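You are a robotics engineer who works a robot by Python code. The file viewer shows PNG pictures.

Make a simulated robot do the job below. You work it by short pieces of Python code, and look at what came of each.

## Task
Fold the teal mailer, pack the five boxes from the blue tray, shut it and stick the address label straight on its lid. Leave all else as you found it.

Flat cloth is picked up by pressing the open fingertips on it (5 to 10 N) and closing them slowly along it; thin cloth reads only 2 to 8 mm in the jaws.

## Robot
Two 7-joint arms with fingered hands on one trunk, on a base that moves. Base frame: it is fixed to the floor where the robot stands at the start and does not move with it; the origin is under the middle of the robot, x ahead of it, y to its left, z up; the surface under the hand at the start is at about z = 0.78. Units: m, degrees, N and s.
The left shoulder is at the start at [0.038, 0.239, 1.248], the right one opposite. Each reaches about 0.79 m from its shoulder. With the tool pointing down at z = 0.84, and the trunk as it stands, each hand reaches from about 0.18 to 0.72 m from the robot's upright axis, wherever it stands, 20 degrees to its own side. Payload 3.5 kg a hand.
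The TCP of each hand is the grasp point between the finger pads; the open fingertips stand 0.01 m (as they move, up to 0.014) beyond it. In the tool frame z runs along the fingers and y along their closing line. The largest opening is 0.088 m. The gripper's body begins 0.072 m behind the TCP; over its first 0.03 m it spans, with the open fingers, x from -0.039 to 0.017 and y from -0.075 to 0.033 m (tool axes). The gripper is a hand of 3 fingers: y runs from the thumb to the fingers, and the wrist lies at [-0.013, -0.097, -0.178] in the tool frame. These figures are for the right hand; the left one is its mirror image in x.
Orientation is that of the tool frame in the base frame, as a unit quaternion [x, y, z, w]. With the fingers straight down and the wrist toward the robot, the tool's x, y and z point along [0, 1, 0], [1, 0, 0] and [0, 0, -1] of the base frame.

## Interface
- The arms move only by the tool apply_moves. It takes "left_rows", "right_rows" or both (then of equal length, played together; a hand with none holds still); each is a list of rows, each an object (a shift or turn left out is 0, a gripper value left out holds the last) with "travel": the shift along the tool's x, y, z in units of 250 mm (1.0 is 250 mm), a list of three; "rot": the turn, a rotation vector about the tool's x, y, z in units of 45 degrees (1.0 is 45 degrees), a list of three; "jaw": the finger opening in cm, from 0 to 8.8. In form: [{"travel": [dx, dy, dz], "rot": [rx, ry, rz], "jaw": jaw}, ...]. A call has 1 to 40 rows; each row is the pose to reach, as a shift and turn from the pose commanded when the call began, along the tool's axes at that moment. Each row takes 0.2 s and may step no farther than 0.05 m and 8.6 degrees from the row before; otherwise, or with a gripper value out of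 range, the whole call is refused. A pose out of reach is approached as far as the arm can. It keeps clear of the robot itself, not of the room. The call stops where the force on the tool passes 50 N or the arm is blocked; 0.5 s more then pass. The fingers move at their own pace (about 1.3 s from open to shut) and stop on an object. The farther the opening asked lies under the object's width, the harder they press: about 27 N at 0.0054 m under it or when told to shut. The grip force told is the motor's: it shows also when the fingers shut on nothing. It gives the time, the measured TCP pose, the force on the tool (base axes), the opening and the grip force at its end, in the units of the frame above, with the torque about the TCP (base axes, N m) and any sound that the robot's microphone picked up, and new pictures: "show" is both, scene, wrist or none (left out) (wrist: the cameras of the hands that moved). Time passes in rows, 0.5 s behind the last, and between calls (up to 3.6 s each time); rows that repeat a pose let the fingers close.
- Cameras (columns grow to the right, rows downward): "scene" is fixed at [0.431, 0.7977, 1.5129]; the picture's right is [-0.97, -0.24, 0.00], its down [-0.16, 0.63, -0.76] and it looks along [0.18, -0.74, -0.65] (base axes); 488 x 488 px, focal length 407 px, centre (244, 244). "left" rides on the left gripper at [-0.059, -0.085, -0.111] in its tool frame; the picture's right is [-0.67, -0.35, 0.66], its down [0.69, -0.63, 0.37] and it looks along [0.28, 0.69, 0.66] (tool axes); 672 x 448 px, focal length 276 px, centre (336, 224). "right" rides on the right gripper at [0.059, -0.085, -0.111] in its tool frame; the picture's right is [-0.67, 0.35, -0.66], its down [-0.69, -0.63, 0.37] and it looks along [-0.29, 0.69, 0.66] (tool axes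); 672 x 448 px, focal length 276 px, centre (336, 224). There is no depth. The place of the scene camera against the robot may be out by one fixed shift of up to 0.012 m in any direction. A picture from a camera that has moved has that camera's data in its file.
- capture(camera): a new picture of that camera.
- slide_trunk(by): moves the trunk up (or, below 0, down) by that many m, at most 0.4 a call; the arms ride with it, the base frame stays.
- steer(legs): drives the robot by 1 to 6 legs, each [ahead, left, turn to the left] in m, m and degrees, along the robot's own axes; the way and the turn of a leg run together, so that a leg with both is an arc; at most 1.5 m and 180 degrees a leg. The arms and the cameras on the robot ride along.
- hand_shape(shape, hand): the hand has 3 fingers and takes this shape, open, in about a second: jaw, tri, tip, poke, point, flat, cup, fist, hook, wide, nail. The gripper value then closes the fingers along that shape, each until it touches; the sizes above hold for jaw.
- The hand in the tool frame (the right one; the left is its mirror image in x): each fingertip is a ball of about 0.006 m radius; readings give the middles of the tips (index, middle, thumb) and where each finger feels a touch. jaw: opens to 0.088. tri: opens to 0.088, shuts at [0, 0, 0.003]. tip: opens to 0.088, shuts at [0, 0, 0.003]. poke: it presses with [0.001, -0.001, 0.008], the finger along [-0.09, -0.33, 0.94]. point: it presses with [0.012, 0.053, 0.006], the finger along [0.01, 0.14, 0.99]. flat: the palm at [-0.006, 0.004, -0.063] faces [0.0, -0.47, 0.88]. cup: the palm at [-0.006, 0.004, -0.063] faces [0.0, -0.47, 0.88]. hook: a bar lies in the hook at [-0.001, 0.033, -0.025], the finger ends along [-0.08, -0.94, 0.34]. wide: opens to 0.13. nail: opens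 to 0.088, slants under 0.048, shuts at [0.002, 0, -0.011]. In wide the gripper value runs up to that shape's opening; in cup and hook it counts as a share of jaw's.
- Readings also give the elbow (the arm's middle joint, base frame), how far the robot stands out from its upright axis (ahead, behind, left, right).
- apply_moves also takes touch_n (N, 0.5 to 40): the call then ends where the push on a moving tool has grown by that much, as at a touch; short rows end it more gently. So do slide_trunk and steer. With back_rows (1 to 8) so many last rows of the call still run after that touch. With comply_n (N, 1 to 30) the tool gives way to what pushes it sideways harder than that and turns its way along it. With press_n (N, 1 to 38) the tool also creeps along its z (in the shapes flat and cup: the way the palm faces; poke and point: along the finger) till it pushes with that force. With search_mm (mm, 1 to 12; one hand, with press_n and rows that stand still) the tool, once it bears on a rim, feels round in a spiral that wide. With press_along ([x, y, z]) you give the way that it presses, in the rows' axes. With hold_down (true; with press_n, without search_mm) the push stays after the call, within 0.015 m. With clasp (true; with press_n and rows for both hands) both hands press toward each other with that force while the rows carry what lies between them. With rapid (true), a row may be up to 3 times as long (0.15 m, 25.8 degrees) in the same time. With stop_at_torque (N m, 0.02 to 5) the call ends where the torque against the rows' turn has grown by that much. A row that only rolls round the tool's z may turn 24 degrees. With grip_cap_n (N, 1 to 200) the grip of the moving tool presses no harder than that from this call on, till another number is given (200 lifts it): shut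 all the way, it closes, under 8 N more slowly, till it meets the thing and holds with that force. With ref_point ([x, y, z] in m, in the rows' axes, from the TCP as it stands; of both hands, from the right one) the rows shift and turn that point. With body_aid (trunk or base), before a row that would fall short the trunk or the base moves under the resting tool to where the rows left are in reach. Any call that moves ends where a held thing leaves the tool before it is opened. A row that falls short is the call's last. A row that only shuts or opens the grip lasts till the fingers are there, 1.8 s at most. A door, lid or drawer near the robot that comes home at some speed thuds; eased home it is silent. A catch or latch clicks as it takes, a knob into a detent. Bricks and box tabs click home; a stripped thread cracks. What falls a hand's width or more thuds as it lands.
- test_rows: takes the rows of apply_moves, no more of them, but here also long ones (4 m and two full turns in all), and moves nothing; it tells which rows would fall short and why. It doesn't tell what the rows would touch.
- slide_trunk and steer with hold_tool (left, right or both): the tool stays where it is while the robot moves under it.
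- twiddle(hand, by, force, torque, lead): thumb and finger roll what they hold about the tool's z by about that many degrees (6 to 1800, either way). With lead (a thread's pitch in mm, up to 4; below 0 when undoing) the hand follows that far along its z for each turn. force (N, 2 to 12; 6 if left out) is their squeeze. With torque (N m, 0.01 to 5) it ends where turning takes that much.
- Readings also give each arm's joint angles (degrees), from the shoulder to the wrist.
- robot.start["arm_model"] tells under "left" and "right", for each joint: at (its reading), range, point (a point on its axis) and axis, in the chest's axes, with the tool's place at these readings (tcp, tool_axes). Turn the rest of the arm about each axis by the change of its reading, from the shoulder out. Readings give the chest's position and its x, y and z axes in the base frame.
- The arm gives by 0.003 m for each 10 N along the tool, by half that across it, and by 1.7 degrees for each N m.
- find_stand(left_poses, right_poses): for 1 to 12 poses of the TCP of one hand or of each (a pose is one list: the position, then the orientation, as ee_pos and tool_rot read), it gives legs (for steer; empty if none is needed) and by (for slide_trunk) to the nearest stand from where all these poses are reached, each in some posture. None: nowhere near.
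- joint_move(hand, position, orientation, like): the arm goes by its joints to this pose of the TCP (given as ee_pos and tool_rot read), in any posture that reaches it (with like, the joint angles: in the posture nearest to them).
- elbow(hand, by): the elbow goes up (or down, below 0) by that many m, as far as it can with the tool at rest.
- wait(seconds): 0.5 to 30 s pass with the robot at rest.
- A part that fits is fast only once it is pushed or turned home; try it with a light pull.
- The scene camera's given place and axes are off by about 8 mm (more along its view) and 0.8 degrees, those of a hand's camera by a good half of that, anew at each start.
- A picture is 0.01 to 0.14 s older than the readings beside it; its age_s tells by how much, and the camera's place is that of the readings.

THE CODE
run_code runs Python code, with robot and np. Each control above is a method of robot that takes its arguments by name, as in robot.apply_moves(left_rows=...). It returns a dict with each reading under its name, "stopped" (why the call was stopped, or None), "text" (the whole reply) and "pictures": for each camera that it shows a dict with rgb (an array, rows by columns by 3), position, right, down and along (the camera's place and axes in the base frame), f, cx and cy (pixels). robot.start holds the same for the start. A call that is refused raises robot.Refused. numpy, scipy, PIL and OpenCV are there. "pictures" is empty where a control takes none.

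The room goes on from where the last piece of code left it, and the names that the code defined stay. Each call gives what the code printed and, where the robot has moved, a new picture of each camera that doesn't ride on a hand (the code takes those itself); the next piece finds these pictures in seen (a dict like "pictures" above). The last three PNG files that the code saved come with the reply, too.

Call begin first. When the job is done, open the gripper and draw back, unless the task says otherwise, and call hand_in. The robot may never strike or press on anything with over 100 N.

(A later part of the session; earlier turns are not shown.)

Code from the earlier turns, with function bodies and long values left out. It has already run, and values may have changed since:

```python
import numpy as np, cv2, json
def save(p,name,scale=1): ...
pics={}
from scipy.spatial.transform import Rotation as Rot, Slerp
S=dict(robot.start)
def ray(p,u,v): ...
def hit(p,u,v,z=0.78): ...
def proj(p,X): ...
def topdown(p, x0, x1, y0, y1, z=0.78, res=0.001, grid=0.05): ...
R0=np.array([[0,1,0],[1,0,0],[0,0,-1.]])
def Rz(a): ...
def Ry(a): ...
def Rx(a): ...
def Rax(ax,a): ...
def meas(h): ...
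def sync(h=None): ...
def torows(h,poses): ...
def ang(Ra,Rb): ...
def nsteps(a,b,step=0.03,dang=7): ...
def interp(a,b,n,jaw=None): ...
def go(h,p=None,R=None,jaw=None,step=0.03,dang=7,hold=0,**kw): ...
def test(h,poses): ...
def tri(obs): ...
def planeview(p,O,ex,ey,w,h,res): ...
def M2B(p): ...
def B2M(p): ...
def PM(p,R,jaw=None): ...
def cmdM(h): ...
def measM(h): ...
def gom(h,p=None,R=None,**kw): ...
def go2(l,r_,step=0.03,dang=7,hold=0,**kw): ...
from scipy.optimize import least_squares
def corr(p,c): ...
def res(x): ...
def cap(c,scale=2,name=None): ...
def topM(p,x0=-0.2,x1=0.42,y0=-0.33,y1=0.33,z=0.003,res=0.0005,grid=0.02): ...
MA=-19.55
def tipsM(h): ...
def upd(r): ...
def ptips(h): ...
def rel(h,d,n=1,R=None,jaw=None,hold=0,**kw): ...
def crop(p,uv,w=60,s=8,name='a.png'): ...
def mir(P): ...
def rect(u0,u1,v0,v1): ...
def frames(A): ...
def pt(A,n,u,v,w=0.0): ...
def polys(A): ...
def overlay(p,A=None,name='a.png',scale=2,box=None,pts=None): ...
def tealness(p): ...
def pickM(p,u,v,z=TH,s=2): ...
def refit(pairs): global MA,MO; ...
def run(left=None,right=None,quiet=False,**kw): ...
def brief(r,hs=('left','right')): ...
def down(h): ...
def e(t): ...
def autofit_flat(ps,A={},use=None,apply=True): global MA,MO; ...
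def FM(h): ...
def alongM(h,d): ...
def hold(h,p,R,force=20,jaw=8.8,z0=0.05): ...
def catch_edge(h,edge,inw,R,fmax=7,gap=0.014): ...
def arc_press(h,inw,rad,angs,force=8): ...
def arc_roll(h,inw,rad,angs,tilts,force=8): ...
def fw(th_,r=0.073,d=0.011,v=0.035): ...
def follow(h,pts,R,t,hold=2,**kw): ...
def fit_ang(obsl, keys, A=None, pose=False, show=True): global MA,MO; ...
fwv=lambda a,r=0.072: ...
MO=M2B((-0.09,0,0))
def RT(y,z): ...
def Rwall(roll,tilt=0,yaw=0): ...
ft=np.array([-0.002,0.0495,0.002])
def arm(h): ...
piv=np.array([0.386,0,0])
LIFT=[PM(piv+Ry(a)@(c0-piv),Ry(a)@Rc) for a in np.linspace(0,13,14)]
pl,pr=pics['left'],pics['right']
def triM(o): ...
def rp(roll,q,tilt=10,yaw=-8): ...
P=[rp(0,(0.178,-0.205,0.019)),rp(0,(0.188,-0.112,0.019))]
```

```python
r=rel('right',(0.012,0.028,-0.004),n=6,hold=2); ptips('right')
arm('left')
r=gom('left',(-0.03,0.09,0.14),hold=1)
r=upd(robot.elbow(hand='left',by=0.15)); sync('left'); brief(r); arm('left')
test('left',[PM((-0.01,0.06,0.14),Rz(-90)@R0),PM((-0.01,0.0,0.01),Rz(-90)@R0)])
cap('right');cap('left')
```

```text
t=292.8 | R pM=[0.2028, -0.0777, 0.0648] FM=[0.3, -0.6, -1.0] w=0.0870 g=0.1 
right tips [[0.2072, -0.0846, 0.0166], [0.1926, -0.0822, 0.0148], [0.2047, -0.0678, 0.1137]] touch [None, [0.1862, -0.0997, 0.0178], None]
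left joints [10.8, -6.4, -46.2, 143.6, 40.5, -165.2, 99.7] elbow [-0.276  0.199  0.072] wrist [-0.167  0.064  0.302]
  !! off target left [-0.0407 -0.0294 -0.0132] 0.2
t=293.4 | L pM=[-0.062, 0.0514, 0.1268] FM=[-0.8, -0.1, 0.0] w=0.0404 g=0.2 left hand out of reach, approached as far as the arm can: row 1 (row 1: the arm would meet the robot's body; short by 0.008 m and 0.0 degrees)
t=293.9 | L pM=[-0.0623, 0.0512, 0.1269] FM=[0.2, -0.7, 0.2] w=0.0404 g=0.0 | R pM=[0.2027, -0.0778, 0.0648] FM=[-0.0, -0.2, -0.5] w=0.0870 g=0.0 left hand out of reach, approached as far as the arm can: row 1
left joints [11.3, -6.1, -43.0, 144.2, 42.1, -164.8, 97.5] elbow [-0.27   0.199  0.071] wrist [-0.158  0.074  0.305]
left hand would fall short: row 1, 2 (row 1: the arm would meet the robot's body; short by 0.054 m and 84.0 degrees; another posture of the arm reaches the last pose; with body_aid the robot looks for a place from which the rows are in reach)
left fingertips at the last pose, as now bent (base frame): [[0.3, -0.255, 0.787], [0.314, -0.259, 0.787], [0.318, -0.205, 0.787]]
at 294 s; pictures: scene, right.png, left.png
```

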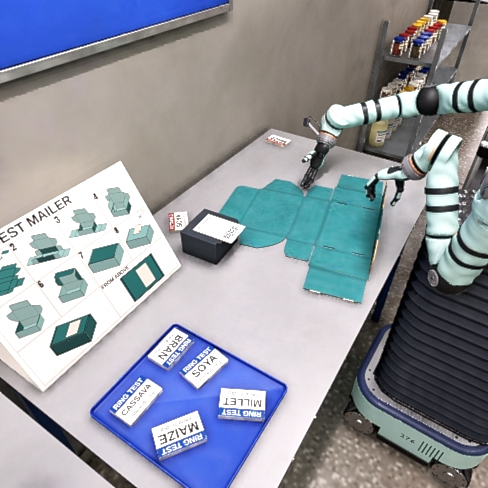

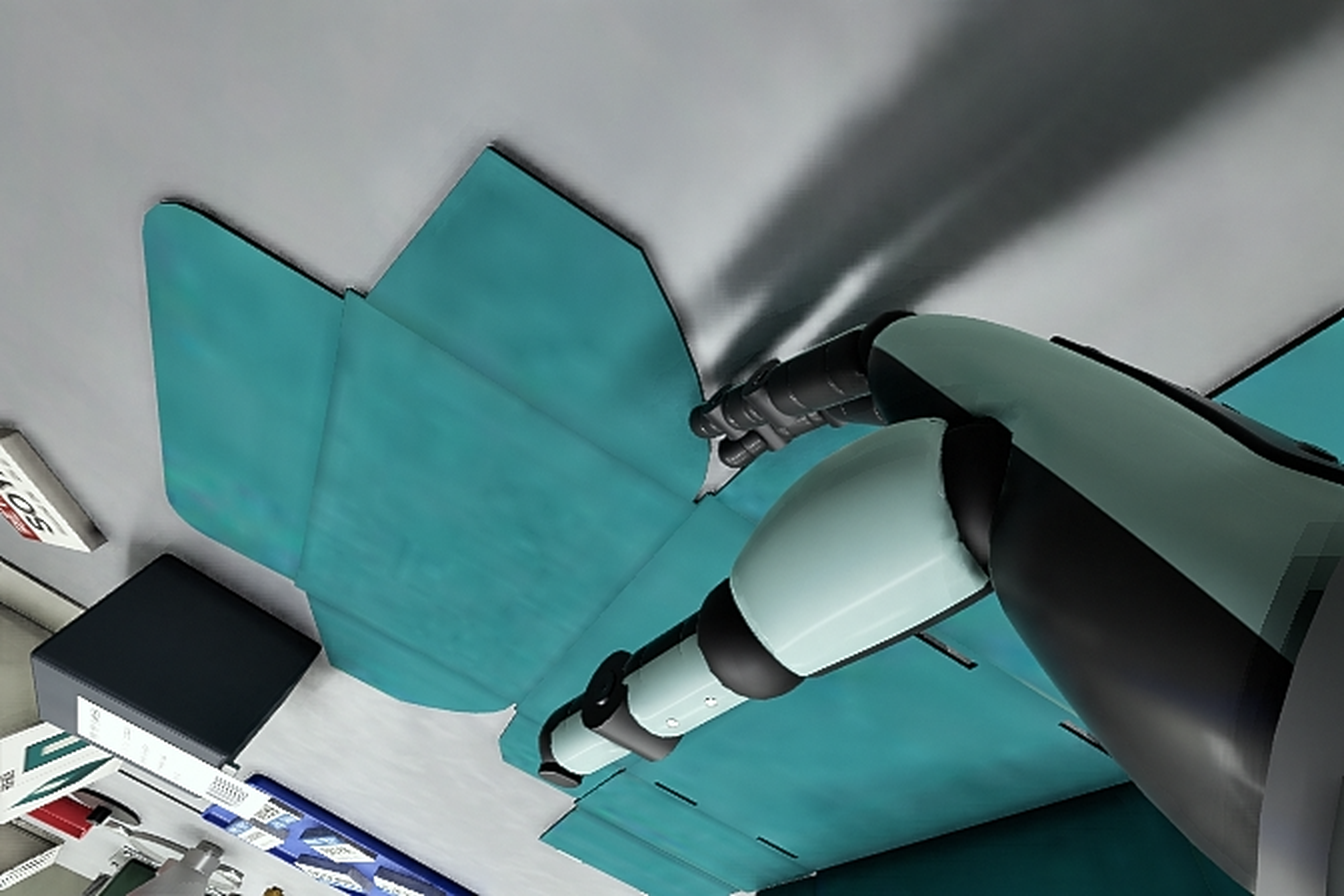

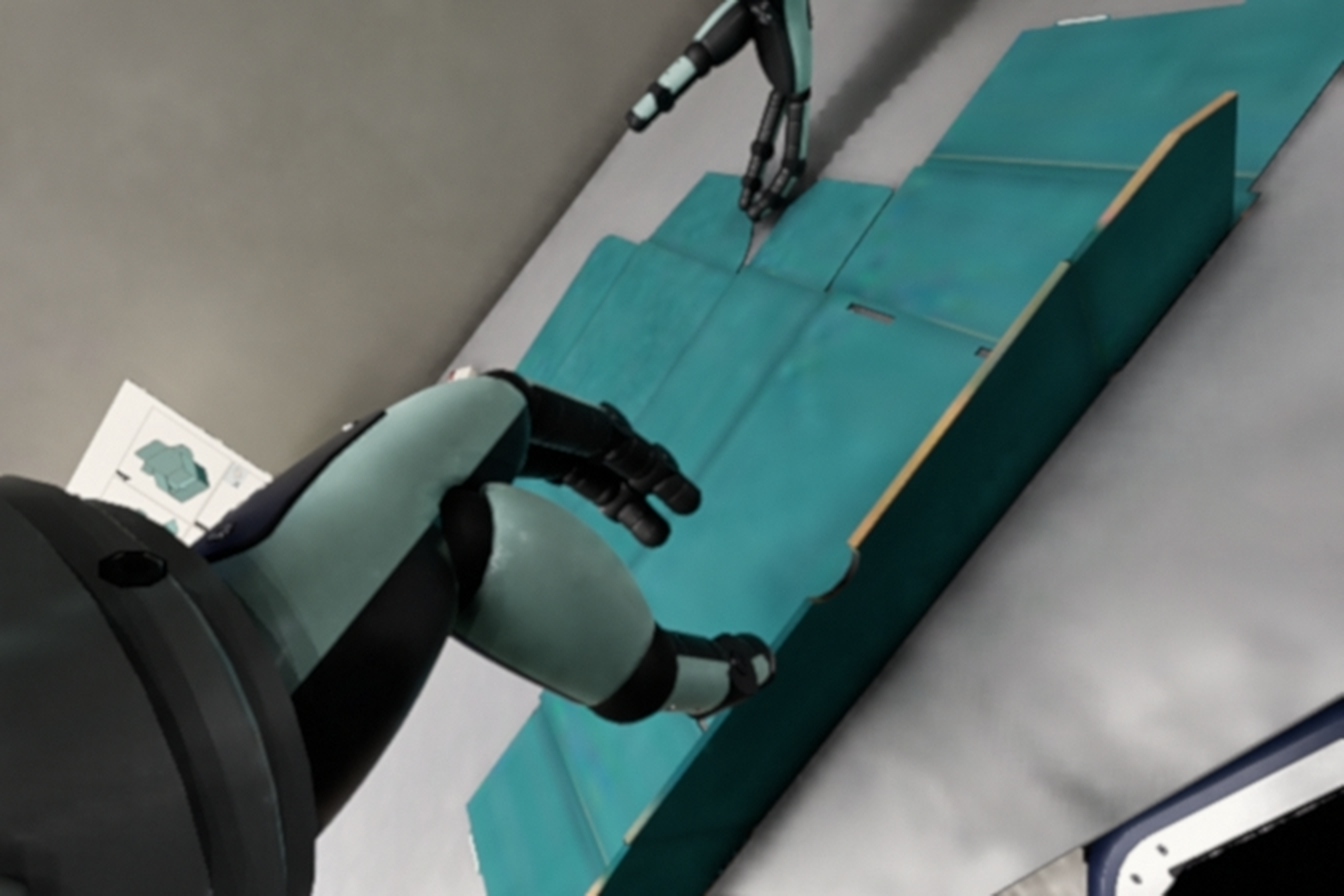

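```python
AM=robot.start['arm_model']
def fk(h,q):
    m=AM[h]; R=np.eye(3); tt=np.zeros(3); pts=[]
    for i in range(7):
        a=np.array(m['axis'][i]); p=np.array(m['point'][i]); pts.append(R@p+tt)
        Q=Rax(a,q[i]-m['at'][i]); tt=R@(p-Q@p)+tt; R=R@Q
    C=np.array(S['chest axes']).T; c=np.array(S['chest position'])
    return c+C@(R@np.array(m['tcp'])+tt),C@R@np.array(m['tool_axes']).T,[c+C@x for x in pts]
for h in ('left','right'):
    p,R,pts=fk(h,S[h+'_joint angles']); print(np.round(p-meas(h)[0],4),round(ang(R,meas(h)[1]),2),np.round(pts[3]-S[h+'_elbow'],3))
def ik(h,pose,n=40,seed=0,show=6):
    rg=np.array(AM[h]['range']); rs=np.random.RandomState(seed); out=[]
    for k in range(n):
        q0=rs.uniform(rg[:,0]+5,rg[:,1]-5)
        def f(q):
            p,R,_=fk(h,q); return np.r_[(p-pose[0])*100,Rot.from_matrix(R.T@pose[1]).as_rotvec()*20,0.1*((q-rg.mean(1))/(rg[:,1]-rg[:,0])*2)**3]
        s=least_squares(f,q0,bounds=(rg[:,0],rg[:,1]),max_nfev=60)
        if np.linalg.norm(s.fun[:6])<0.1 and all(np.abs(s.x-o).max()>15 for o in out): out.append(s.x)
    for q in out[:show]: print(np.round(q),'elbow',np.round(B2M(fk(h,q)[2][3]),3))
    return out
def jmove(h,pose,like=None):
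    kw={} if like is None else {'like':[float(x) for x in like]}
    r=upd(robot.joint_move(hand=h,position=list(map(float,pose[0])),orientation=Rot.from_matrix(pose[1]).as_quat().tolist(),**kw)); sync(h); brief(r,(h,)); arm(h); return r
r=rel('right',(-0.01,-0.10,0.06),n=5)
pl,pr=pics['left'],pics['right']
fit_ang([(pr,'WR',.276,-.181,0,489,147),(pr,'WR',.224,-.181,0,640,248),(pr,'base',.0405,-.1115,0,946,650),(pl,'base',.0405,-.1115,0,871,313),(pl,'WR',.276,-.181,0,708,172),(pl,'IL',.0705,.288,0,468,803),(pr,'IL',.0705,.288,0,541,837)],[],pose=True)
print(MO,MA)
sols=ik('left',PM((-0.04,0.05,0.17),Rz(-30)@R0),n=25)
```

```text
[-0.0019  0.0007  0.0018] 0.22 [0.003 0.001 0.   ]
[-0.0007  0.0012  0.0026] 0.06 [ 0.005 -0.003  0.   ]
t=295.4 | R pM=[0.1927, -0.1794, 0.1264] FM=[0.8, 0.2, 0.7] w=0.0870 g=0.0 
{} [ 9.9 38.4  7.9] res [-2.0, -0.8, 1.8, 1.9, -0.5, 0.1, -0.1, -0.5, 0.7, -0.5, 1.5, 0.2, -0.1, -1.0]
[ 0.34118345 -0.19840531  0.7805    ] -6.565327429248012
at 295 s; pictures: scene
```

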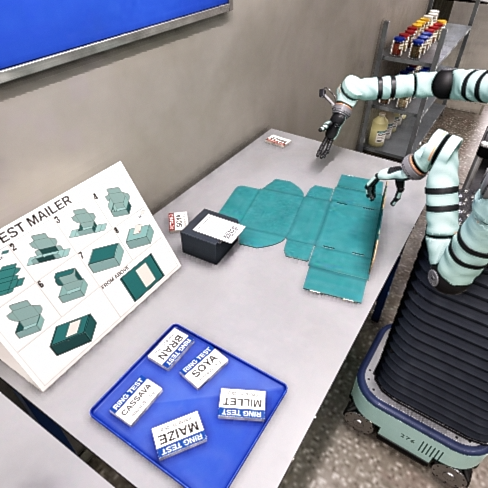

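```python
def ik(h,pose,n=20,seed=0,show=8,q0s=None):
    rg=np.array(AM[h]['range']); rs=np.random.RandomState(seed); out=[]
    for k in range(n if q0s is None else len(q0s)):
        q=rs.uniform(rg[:,0]+20,rg[:,1]-20) if q0s is None else np.array(q0s[k],float)
        for it in range(60):
            p,R,pts=fk(h,q); e=np.r_[pose[0]-p,0.2*Rot.from_matrix(pose[1]@R.T).as_rotvec()]
            J=np.zeros((6,7))
            for i in range(7):
                dq=q.copy();dq[i]+=0.1;p2,R2,_=fk(h,dq);J[:,i]=np.r_[p2-p,0.2*Rot.from_matrix(R2@R.T).as_rotvec()]/0.1
            Jp=J.T@np.linalg.inv(J@J.T+1e-8*np.eye(6)); g=-8*((q-rg.mean(1))/(rg[:,1]-rg[:,0])*2)**5
            d=Jp@e+(np.eye(7)-Jp@J)@g*(it<50); d*=min(1,20/np.abs(d).max()); q=np.clip(q+d,rg[:,0],rg[:,1])
        if np.linalg.norm(e)<0.002 and all(np.abs(q-o).max()>15 for o in out): out.append(q)
    for q in out[:show]: print(np.round(q),'elbow',np.round(B2M(fk(h,q)[2][3]),3))
    return out
sols=ik('left',PM((-0.04,0.03,0.17),Rz(-30)@R0),n=10)
print()
sols2=ik('left',PM((-0.076,0.0,0.06),Rx(-20)@R0),n=10)
```

```text
[ 114.   15. -129.  140.   59.  -99. -139.] elbow [0.01  0.112 0.441]
[  -7.   -1.  -43.  139.    7. -107.   82.] elbow [-0.337  0.253  0.071]
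at 295 s; pictures: none, as the robot has not moved
```

```python
r=upd(robot.steer(legs=[[-0.06,0,0]])); sync(); brief(r)
r=gom('left',(-0.076,0.03,0.15),R0,hold=1); arm('left')
r=upd(robot.elbow(hand='left',by=0.15)); sync('left'); brief(r); arm('left')
overlay(cap('left',0),name='a.png')
```

```text
t=296.9 | L pM=[-0.1298, 0.0366, 0.1274] FM=[0.7, -0.2, 0.3] w=0.0404 g=0.0 | R pM=[0.0927, -0.2254, 0.1256] FM=[-0.1, -0.0, 0.0] w=0.0870 g=0.0 
  !! off target left [-0.053   0.0127 -0.0223] 14.0
t=297.4 | L pM=[-0.1301, 0.0366, 0.1277] FM=[-0.2, 0.4, 0.6] w=0.0404 g=0.0 left hand out of reach, approached as far as the arm can: row 1 (row 1: the arm would meet the robot's body; short by 0.029 m and 7.0 degrees)
left joints [11.1, -6.7, -42.6, 144.1, 42.2, -165.2, 97.1] elbow [-0.319  0.215  0.072] wrist [-0.221  0.073  0.306]
t=297.9 | L pM=[-0.1295, 0.0364, 0.1275] FM=[0.1, 0.6, 0.1] w=0.0404 g=0.1 | R pM=[0.0929, -0.2254, 0.1257] FM=[0.0, -0.4, -0.1] w=0.0870 g=0.0 left hand out of reach, approached as far as the arm can: row 1
left joints [11.1, -6.7, -42.6, 144.1, 42.2, -165.2, 97.1] elbow [-0.319  0.215  0.072] wrist [-0.22   0.072  0.306]
at 298 s; pictures: scene, a.png
```

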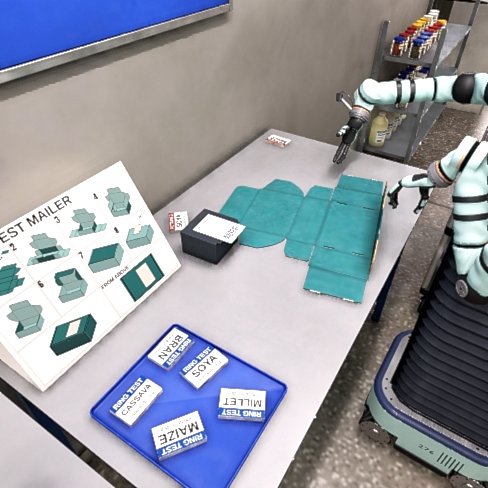

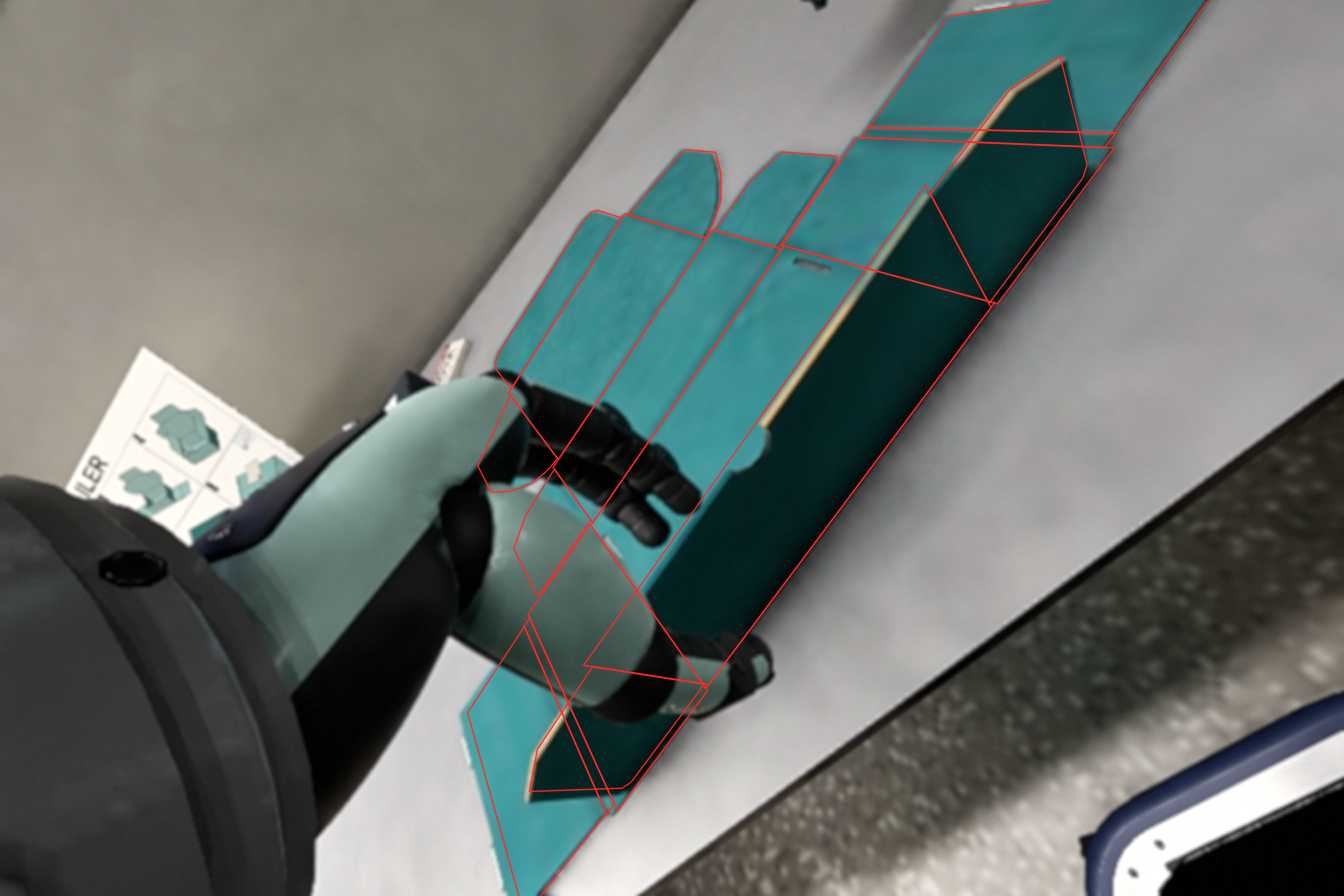

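```python
r=upd(robot.slide_trunk(by=0.09)); sync(); brief(r)
tp=PM((-0.06,0.12,0.20),Rz(-15)@R0)
sols=ik('left',tp,q0s=[[40,45,-30,120,70,-100,90]])
jmove('left',tp,like=[40,45,-30,120,70,-100,90])
test('left',[PM((-0.076,0.03,0.13),R0),PM((-0.076,0.03,0.058),R0)])
```

```text
t=299.5 | L pM=[-0.1296, 0.0379, 0.2154] FM=[-1.4, 0.0, 0.2] w=0.0404 g=0.2 | R pM=[0.0941, -0.2252, 0.2144] FM=[-1.2, -0.3, 0.4] w=0.0870 g=0.0 
[  37.   52.  -50.  141.   67. -121.  117.] elbow [-0.135  0.438  0.318]
t=301.9 | L pM=[-0.0613, 0.1201, 0.1984] FM=[0.1, -0.2, -0.9] w=0.0404 g=0.1 
left joints [30.6, 46.9, -42.2, 142.0, 67.9, -127.0, 112.8] elbow [-0.156  0.428  0.282] wrist [-0.151  0.159  0.377]
every row is in reach
left fingertips at the last pose, as now bent (base frame): [[0.297, -0.168, 0.837], [0.298, -0.153, 0.837], [0.244, -0.157, 0.837]]
at 302 s; pictures: scene
```

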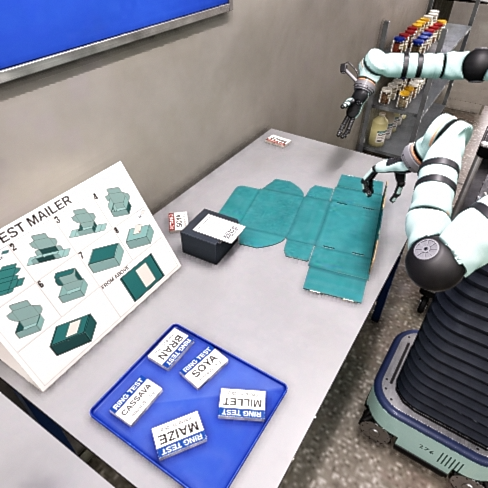

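```python
def robotpose(): x,y,h=S['robot x, y, heading']; return np.array([x,y,0.7805]),h
def carry(h,MO2,MA2,n=14,dz=0.0):
    global MO,MA
    c0,Rc=cmdM(h); L=[]
    for s in np.linspace(0,1,n+1)[1:]:
        o=MO+(MO2-MO)*s; a=MA+(MA2-MA)*s; L.append((o+Rz(a)@(c0+[0,0,dz]),Rz(a)@Rc))
    r=run(**{h:L+[L[-1]]*2},quiet=True); MO,MA=np.array(MO2),MA2; brief(r,(h,))
r=gom('left',(-0.076,0.03,0.125),R0,hold=1)
r=gom('left',(-0.076,0.03,0.055),step=0.012,hold=1)
r=gom('left',jaw=0.0,hold=3,grip_cap_n=27); ptips('left')
ro,rh=robotpose(); tgt=ro+Rz(rh)@np.array([0.45,-0.01,0]); print(tgt,MO)
carry('left',tgt,-30.0,n=18,dz=0.001); arm('left')
overlay(cap('left',0),name='a.png');overlay(cap('right',0),name='b.png')
```

```text
t=303.9 | L pM=[-0.0753, 0.0295, 0.1254] FM=[-0.1, -0.6, 0.2] w=0.0404 g=0.1 
t=305.5 | L pM=[-0.074, 0.0308, 0.056] FM=[-0.6, -0.5, -0.5] w=0.0404 g=0.0 
t=308.2 | L pM=[-0.0741, 0.0306, 0.056] FM=[-0.2, -0.0, 0.2] w=0.0000 g=26.8 
left tips [[-0.0721, 0.026, 0.0538], [-0.072, 0.0396, 0.0527], [-0.0818, 0.0311, 0.0536]] touch [[-0.0744, 0.0256, 0.0542], [-0.0756, 0.0398, 0.0528], [-0.078, 0.0312, 0.0537]]
[ 0.32052912 -0.2603281   0.7805    ] [ 0.34118345 -0.19840531  0.7805    ]
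t=312.4 | L pM=[-0.074, 0.0317, 0.0565] FM=[0.1, 0.0, 0.1] w=0.0000 g=26.7 
left joints [43.6, 31.2, -75.4, 111.5, 38.5, -96.7, 110.3] elbow [-0.259  0.317  0.267] wrist [-0.172  0.044  0.234]
at 312 s; pictures: scene, a.png, b.png
```

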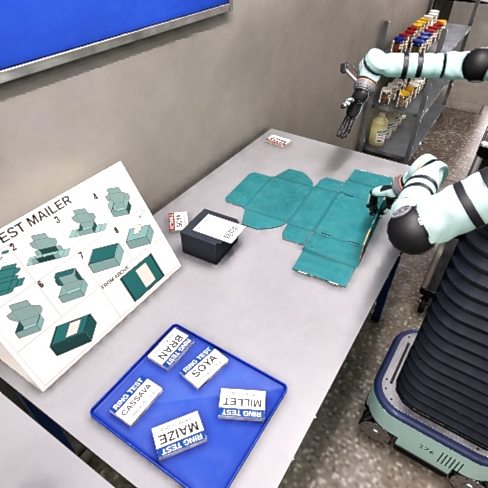

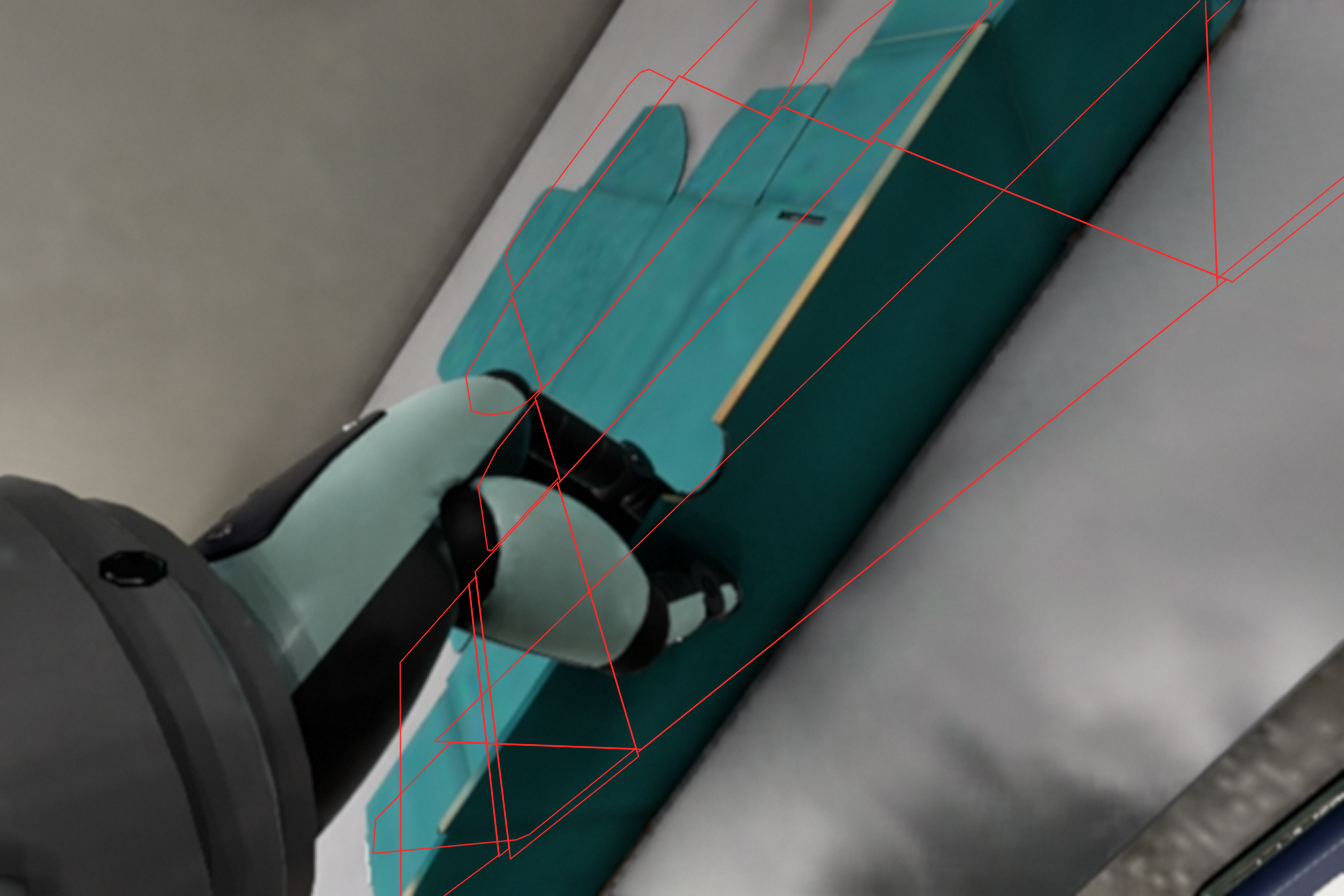

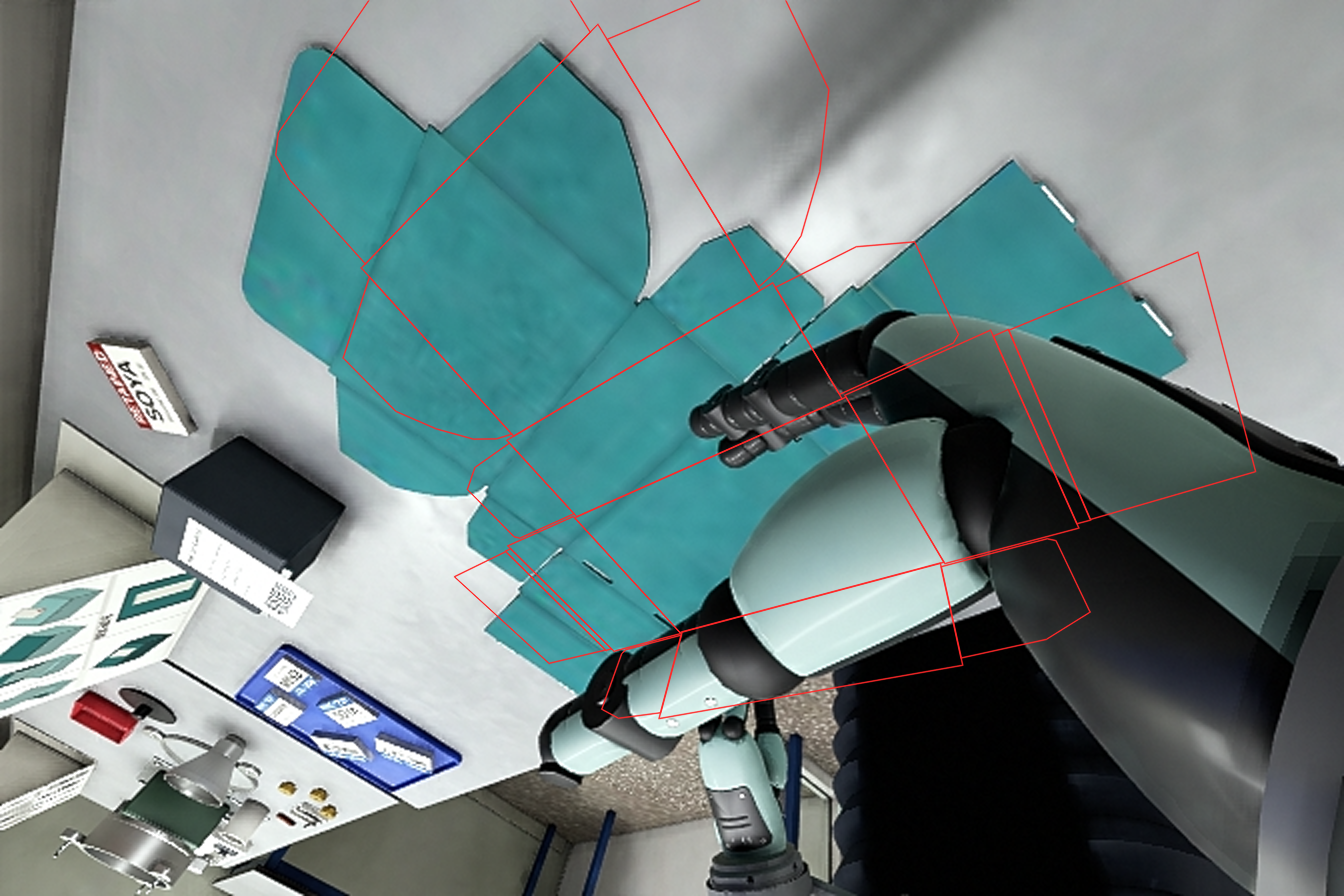

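```python
r=gom('left',jaw=4.0,hold=4)
r=rel('left',(0,0,0.08),n=4)
pl,pr=cap('left',0),cap('right',0)
fit_ang([(pr,'WR',.276,-.181,0,540,43),(pr,'WR',.224,-.181,0,619,120),(pr,'IR',.0705,-.288,0,1012,161),(pr,'IL',.0705,.288,0,485,630)],[],pose=True)
autofit_flat([pl,pr],use=['B','lid','tuck','WL','WR','BeL','BeR','IR'])
print(MO,MA)
overlay(pr,name='b.png')
def drive_to(xy,hd,**kw):
    ro,rh=robotpose(); d=Rz(rh).T@np.array([xy[0]-ro[0],xy[1]-ro[1],0]); legs=[]
    if np.linalg.norm(d)>0.004: legs.append([float(d[0]),float(d[1]),0.])
    if abs(hd-rh)>0.7: legs.append([0.,0.,float(hd-rh)])
    r=upd(robot.steer(legs=legs,**kw)); sync(); brief(r); print(S['robot x, y, heading'],np.round(B2M(robotpose()[0]),3))
hd=MA+8; ax=MO-Rz(hd)@np.array([0.435,-0.01,0]); print(ax,hd,0.243-ax[:2]@np.array([0.948,-0.317]))
```

```text
t=314.8 | L pM=[-0.0742, 0.0318, 0.0565] FM=[0.1, 0.0, -0.1] w=0.0397 g=0.0 
t=316.1 | L pM=[-0.0739, 0.0314, 0.1383] FM=[0.2, -0.8, 0.7] w=0.0397 g=0.0 
{} [ 7.1 23.5 15.4] res [-1.6, -0.5, 0.8, 0.7, 0.6, 0.3, 0.1, -0.1]
fit [-0.0029 -0.0005] 0.18 n 217 mad 0.0007
[ 0.33551231 -0.24330854  0.7805    ] -14.402387129273764
[-0.09565961 -0.18486391  0.7805    ] -6.402387129273764 0.2750834518779585
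at 316 s; pictures: scene, b.png
```

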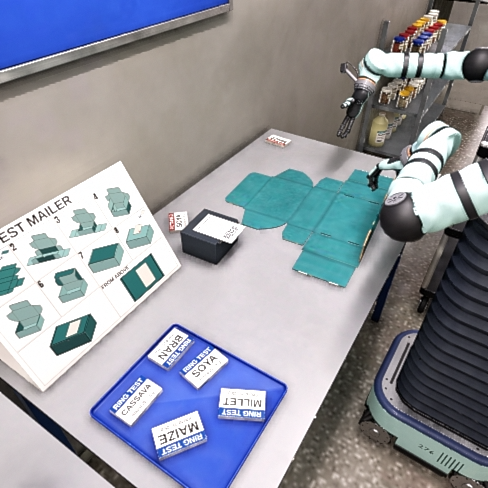

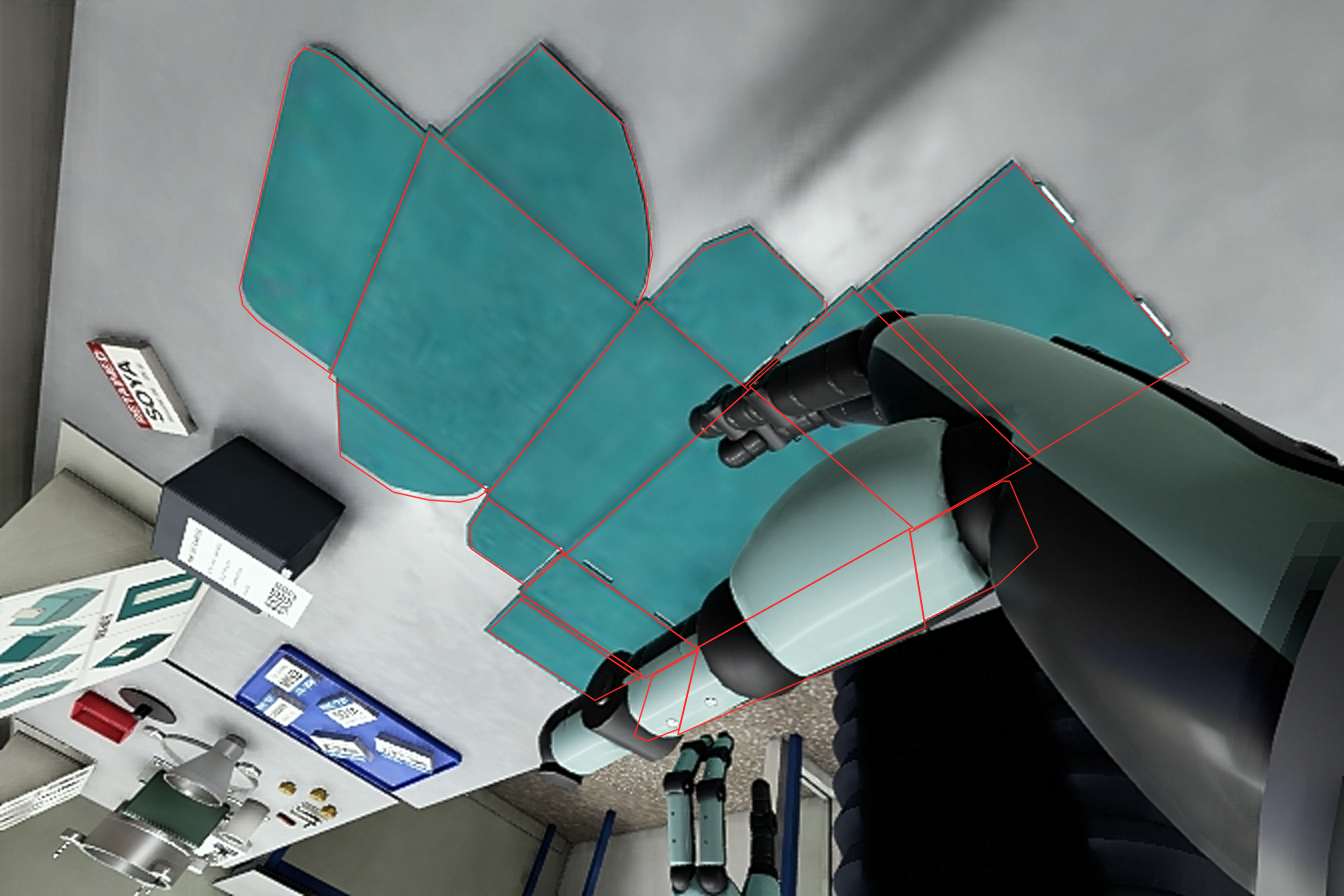

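```python
r=rel('left',(0,0,0.07),n=3,quiet=True)
drive_to(ax[:2],hd)
r=gom('left',(-0.076,0.03,0.20),R0,quiet=True)
r=upd(robot.slide_trunk(by=-0.07)); sync(); brief(r); arm('left'); arm('right')
P=[rp(5,(0.178,-0.21,0.08)),rp(0,(0.178,-0.205,0.019)),rp(0,(0.188,-0.112,0.019))]+[rp(min(a,80),pt({'B':a},'B',0.185,-0.117,-0.01)) for a in (25,45,65,85,100)]
test('right',P)
c0=np.array([-0.076,0.03,0.056])
test('left',[PM(c0,R0),PM(piv+Ry(13)@(c0-piv),Ry(13)@R0),PM(c0,R0),PM(c0+[0,0,0.07],R0),PM((-0.01,0.03,0.13),Rz(-90)@R0),PM((-0.01,0.0,0.01),Rz(-90)@R0)])
```

```text
t=319.6 | L pM=[-0.058, 0.0297, 0.2085] FM=[0.4, 0.4, 0.0] w=0.0397 g=0.0 | R pM=[0.1734, -0.1121, 0.2173] FM=[-0.0, 0.2, 0.1] w=0.0870 g=0.0 
[-0.097, -0.1851, -7.0] [-0.433 -0.051  0.   ]
t=321.7 | L pM=[-0.0768, 0.0304, 0.1305] FM=[0.3, -1.2, 0.6] w=0.0397 g=0.2 | R pM=[0.1741, -0.1125, 0.1475] FM=[-0.0, -0.2, -0.3] w=0.0870 g=0.1 
left joints [56.2, 32.7, -63.8, 134.3, 75.7, -137.0, 134.8] elbow [-0.178  0.321  0.234] wrist [-0.174  0.043  0.309]
right joints [60.4, 44.9, -45.4, 64.4, 131.4, -86.3, 134.2] elbow [-0.083 -0.396  0.29 ] wrist [ 0.179 -0.271  0.274]
every row is in reach
right fingertips at the last pose, as now bent (base frame): [[0.372, -0.373, 0.899], [0.371, -0.371, 0.885], [0.282, -0.334, 0.913]]
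every row is in reach
left fingertips at the last pose, as now bent (base frame): [[0.315, -0.265, 0.786], [0.329, -0.269, 0.787], [0.333, -0.215, 0.787]]
at 322 s; pictures: scene
```

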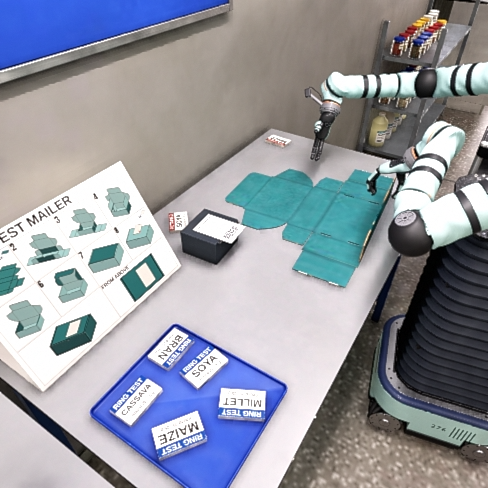

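```python
r=go('right',*PM((0.175,-0.215,0.11),Rwall(0,10,-8))[:2],jaw=4.0,hold=1)
r=gom('left',(-0.076,0.03,0.056),step=0.012,hold=1)
r=gom('left',jaw=0.0,hold=3,grip_cap_n=27); ptips('left')
c0,Rc=cmdM('left')
LIFT=[PM(piv+Ry(a)@(c0-piv),Ry(a)@Rc) for a in np.linspace(0,15,16)]
r=run(left=LIFT[1:]+[LIFT[-1]]*2); arm('left')
pr=cap('right');pl=cap('left')
```

```text
t=323.1 | R pM=[0.1743, -0.2146, 0.1102] FM=[-0.5, -0.2, 0.1] w=0.0351 g=0.1 
t=324.9 | L pM=[-0.0764, 0.0294, 0.0547] FM=[0.7, 0.7, 0.2] w=0.0397 g=0.0 
t=327.3 | L pM=[-0.0764, 0.0294, 0.0548] FM=[0.0, -0.2, 0.1] w=0.0000 g=26.7 
left tips [[-0.0766, 0.0242, 0.0518], [-0.0755, 0.0403, 0.0522], [-0.0849, 0.0294, 0.0522]] touch [[-0.0795, 0.0246, 0.052], [-0.0798, 0.04, 0.053], [-0.0825, 0.0286, 0.0524]]
t=330.8 | L pM=[-0.0449, 0.03, 0.1722] FM=[0.1, 0.4, -0.5] w=0.0000 g=27.1 
left joints [69.1, 35.1, -57.4, 121.7, 100.3, -129.4, 127.6] elbow [-0.142  0.316  0.305] wrist [-0.092  0.043  0.369]
at 331 s; pictures: scene, right.png, left.png
```

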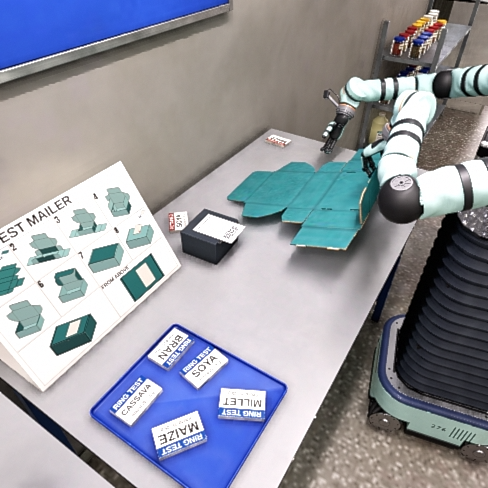

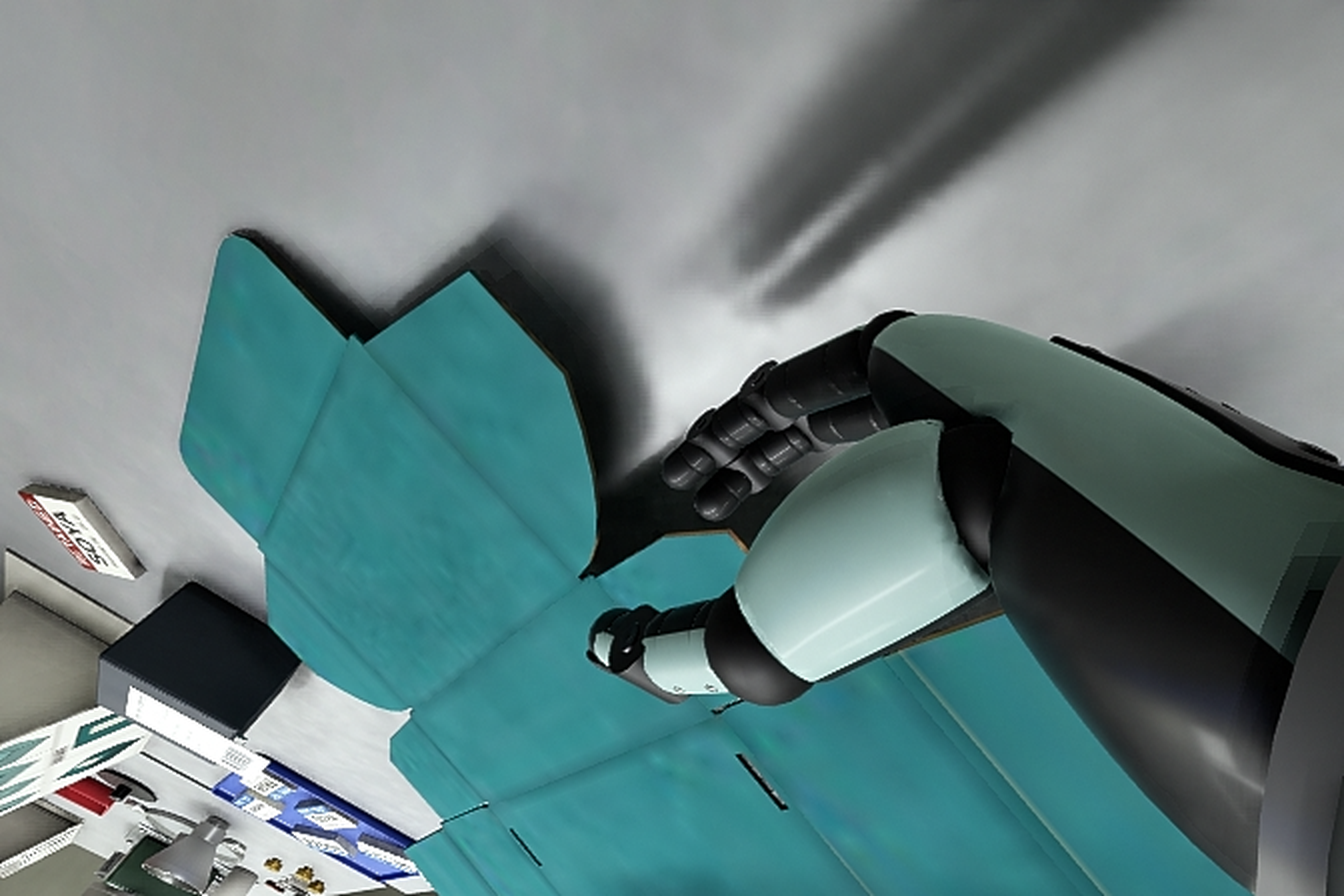

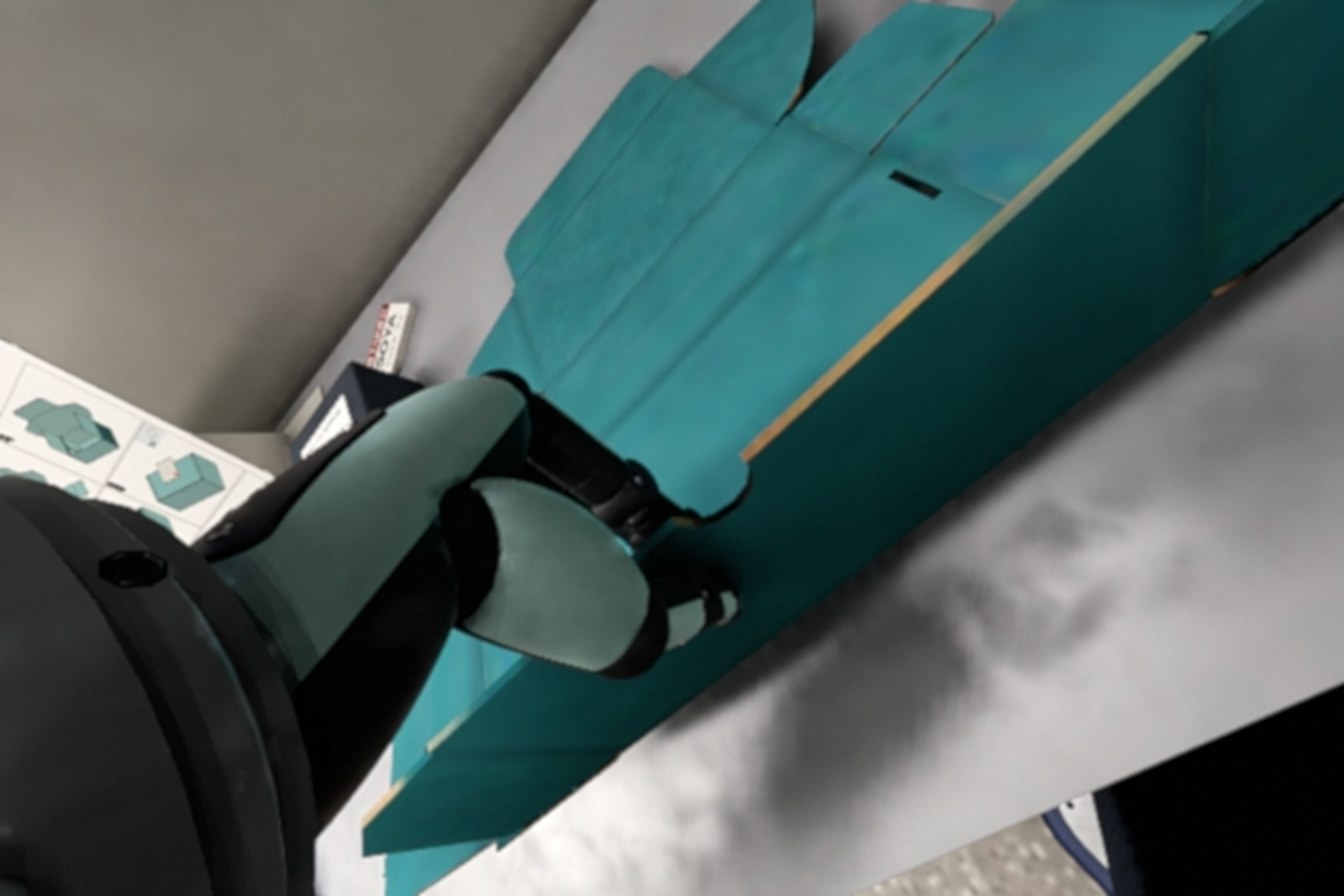

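```python
ap=triM([(pl,779,123),(pr,583,578)]); e1=triM([(pl,908,3),(pr,729,531)]); sl=triM([(pl,915,185),(pr,763,781)])
G=ap+np.array([0.030,-0.016,-0.009]); print(G)
Rg=Rwall(-5,10,-8)
test('right',[PM(G+[-0.012,-0.085,0],Rg),PM(G,Rg)])
```

```text
[ 0.1644 -0.1136  0.0534] [array([1.5, 0.1]), array([-1.9,  0.5])]
[ 0.1448 -0.1906  0.0587] [array([ 2.3, -0.6]), array([-2.9,  0.3])]
[ 0.0487 -0.1129  0.0869] [array([ 1.9, -0.3]), array([-1.7,  0. ])]
[ 0.19444918 -0.12957536  0.04440126]
every row is in reach
right fingertips at the last pose, as now bent (base frame): [[0.494, -0.42, 0.798], [0.481, -0.415, 0.799], [0.497, -0.411, 0.85]]
at 331 s; pictures: scene
```

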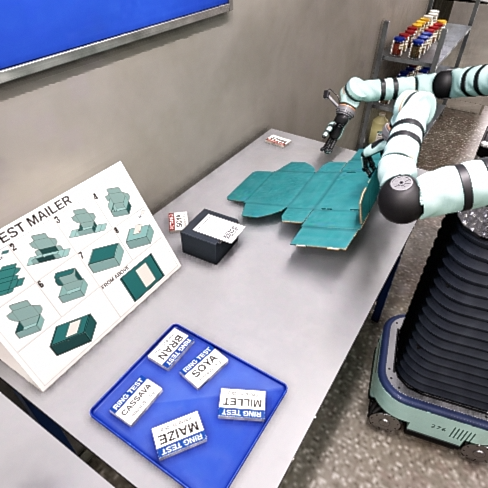

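```python
G=np.array([0.194,-0.125,0.046])
r=gom('right',G+[-0.012,-0.085,0.006],Rg,jaw=4.0,step=0.015,hold=1)
r=gom('right',G,Rg,step=0.01,hold=2); ptips('right')
cap('right',name='a.png')
r=gom('right',jaw=0.0,hold=3,grip_cap_n=20); ptips('right')
cap('right',name='b.png');
```

```text
t=332.6 | R pM=[0.1825, -0.2094, 0.0507] FM=[0.6, 0.4, 0.2] w=0.0397 g=0.1 
t=334.9 | R pM=[0.1943, -0.1249, 0.0467] FM=[-0.0, -0.0, -0.2] w=0.0397 g=0.1 
right tips [[0.1964, -0.1269, 0.0203], [0.1825, -0.1255, 0.0211], [0.1974, -0.117, 0.0717]] touch None
t=337.6 | R pM=[0.1944, -0.1249, 0.0468] FM=[-0.0, -0.0, -0.1] w=0.0003 g=20.0 
right tips [[0.1996, -0.1219, 0.042], [0.1839, -0.1217, 0.0444], [0.1949, -0.121, 0.0515]] touch [[0.2013, -0.1216, 0.0436], [0.1858, -0.1211, 0.0481], [0.1955, -0.1215, 0.048]]
at 338 s; pictures: scene, a.png, b.png
```

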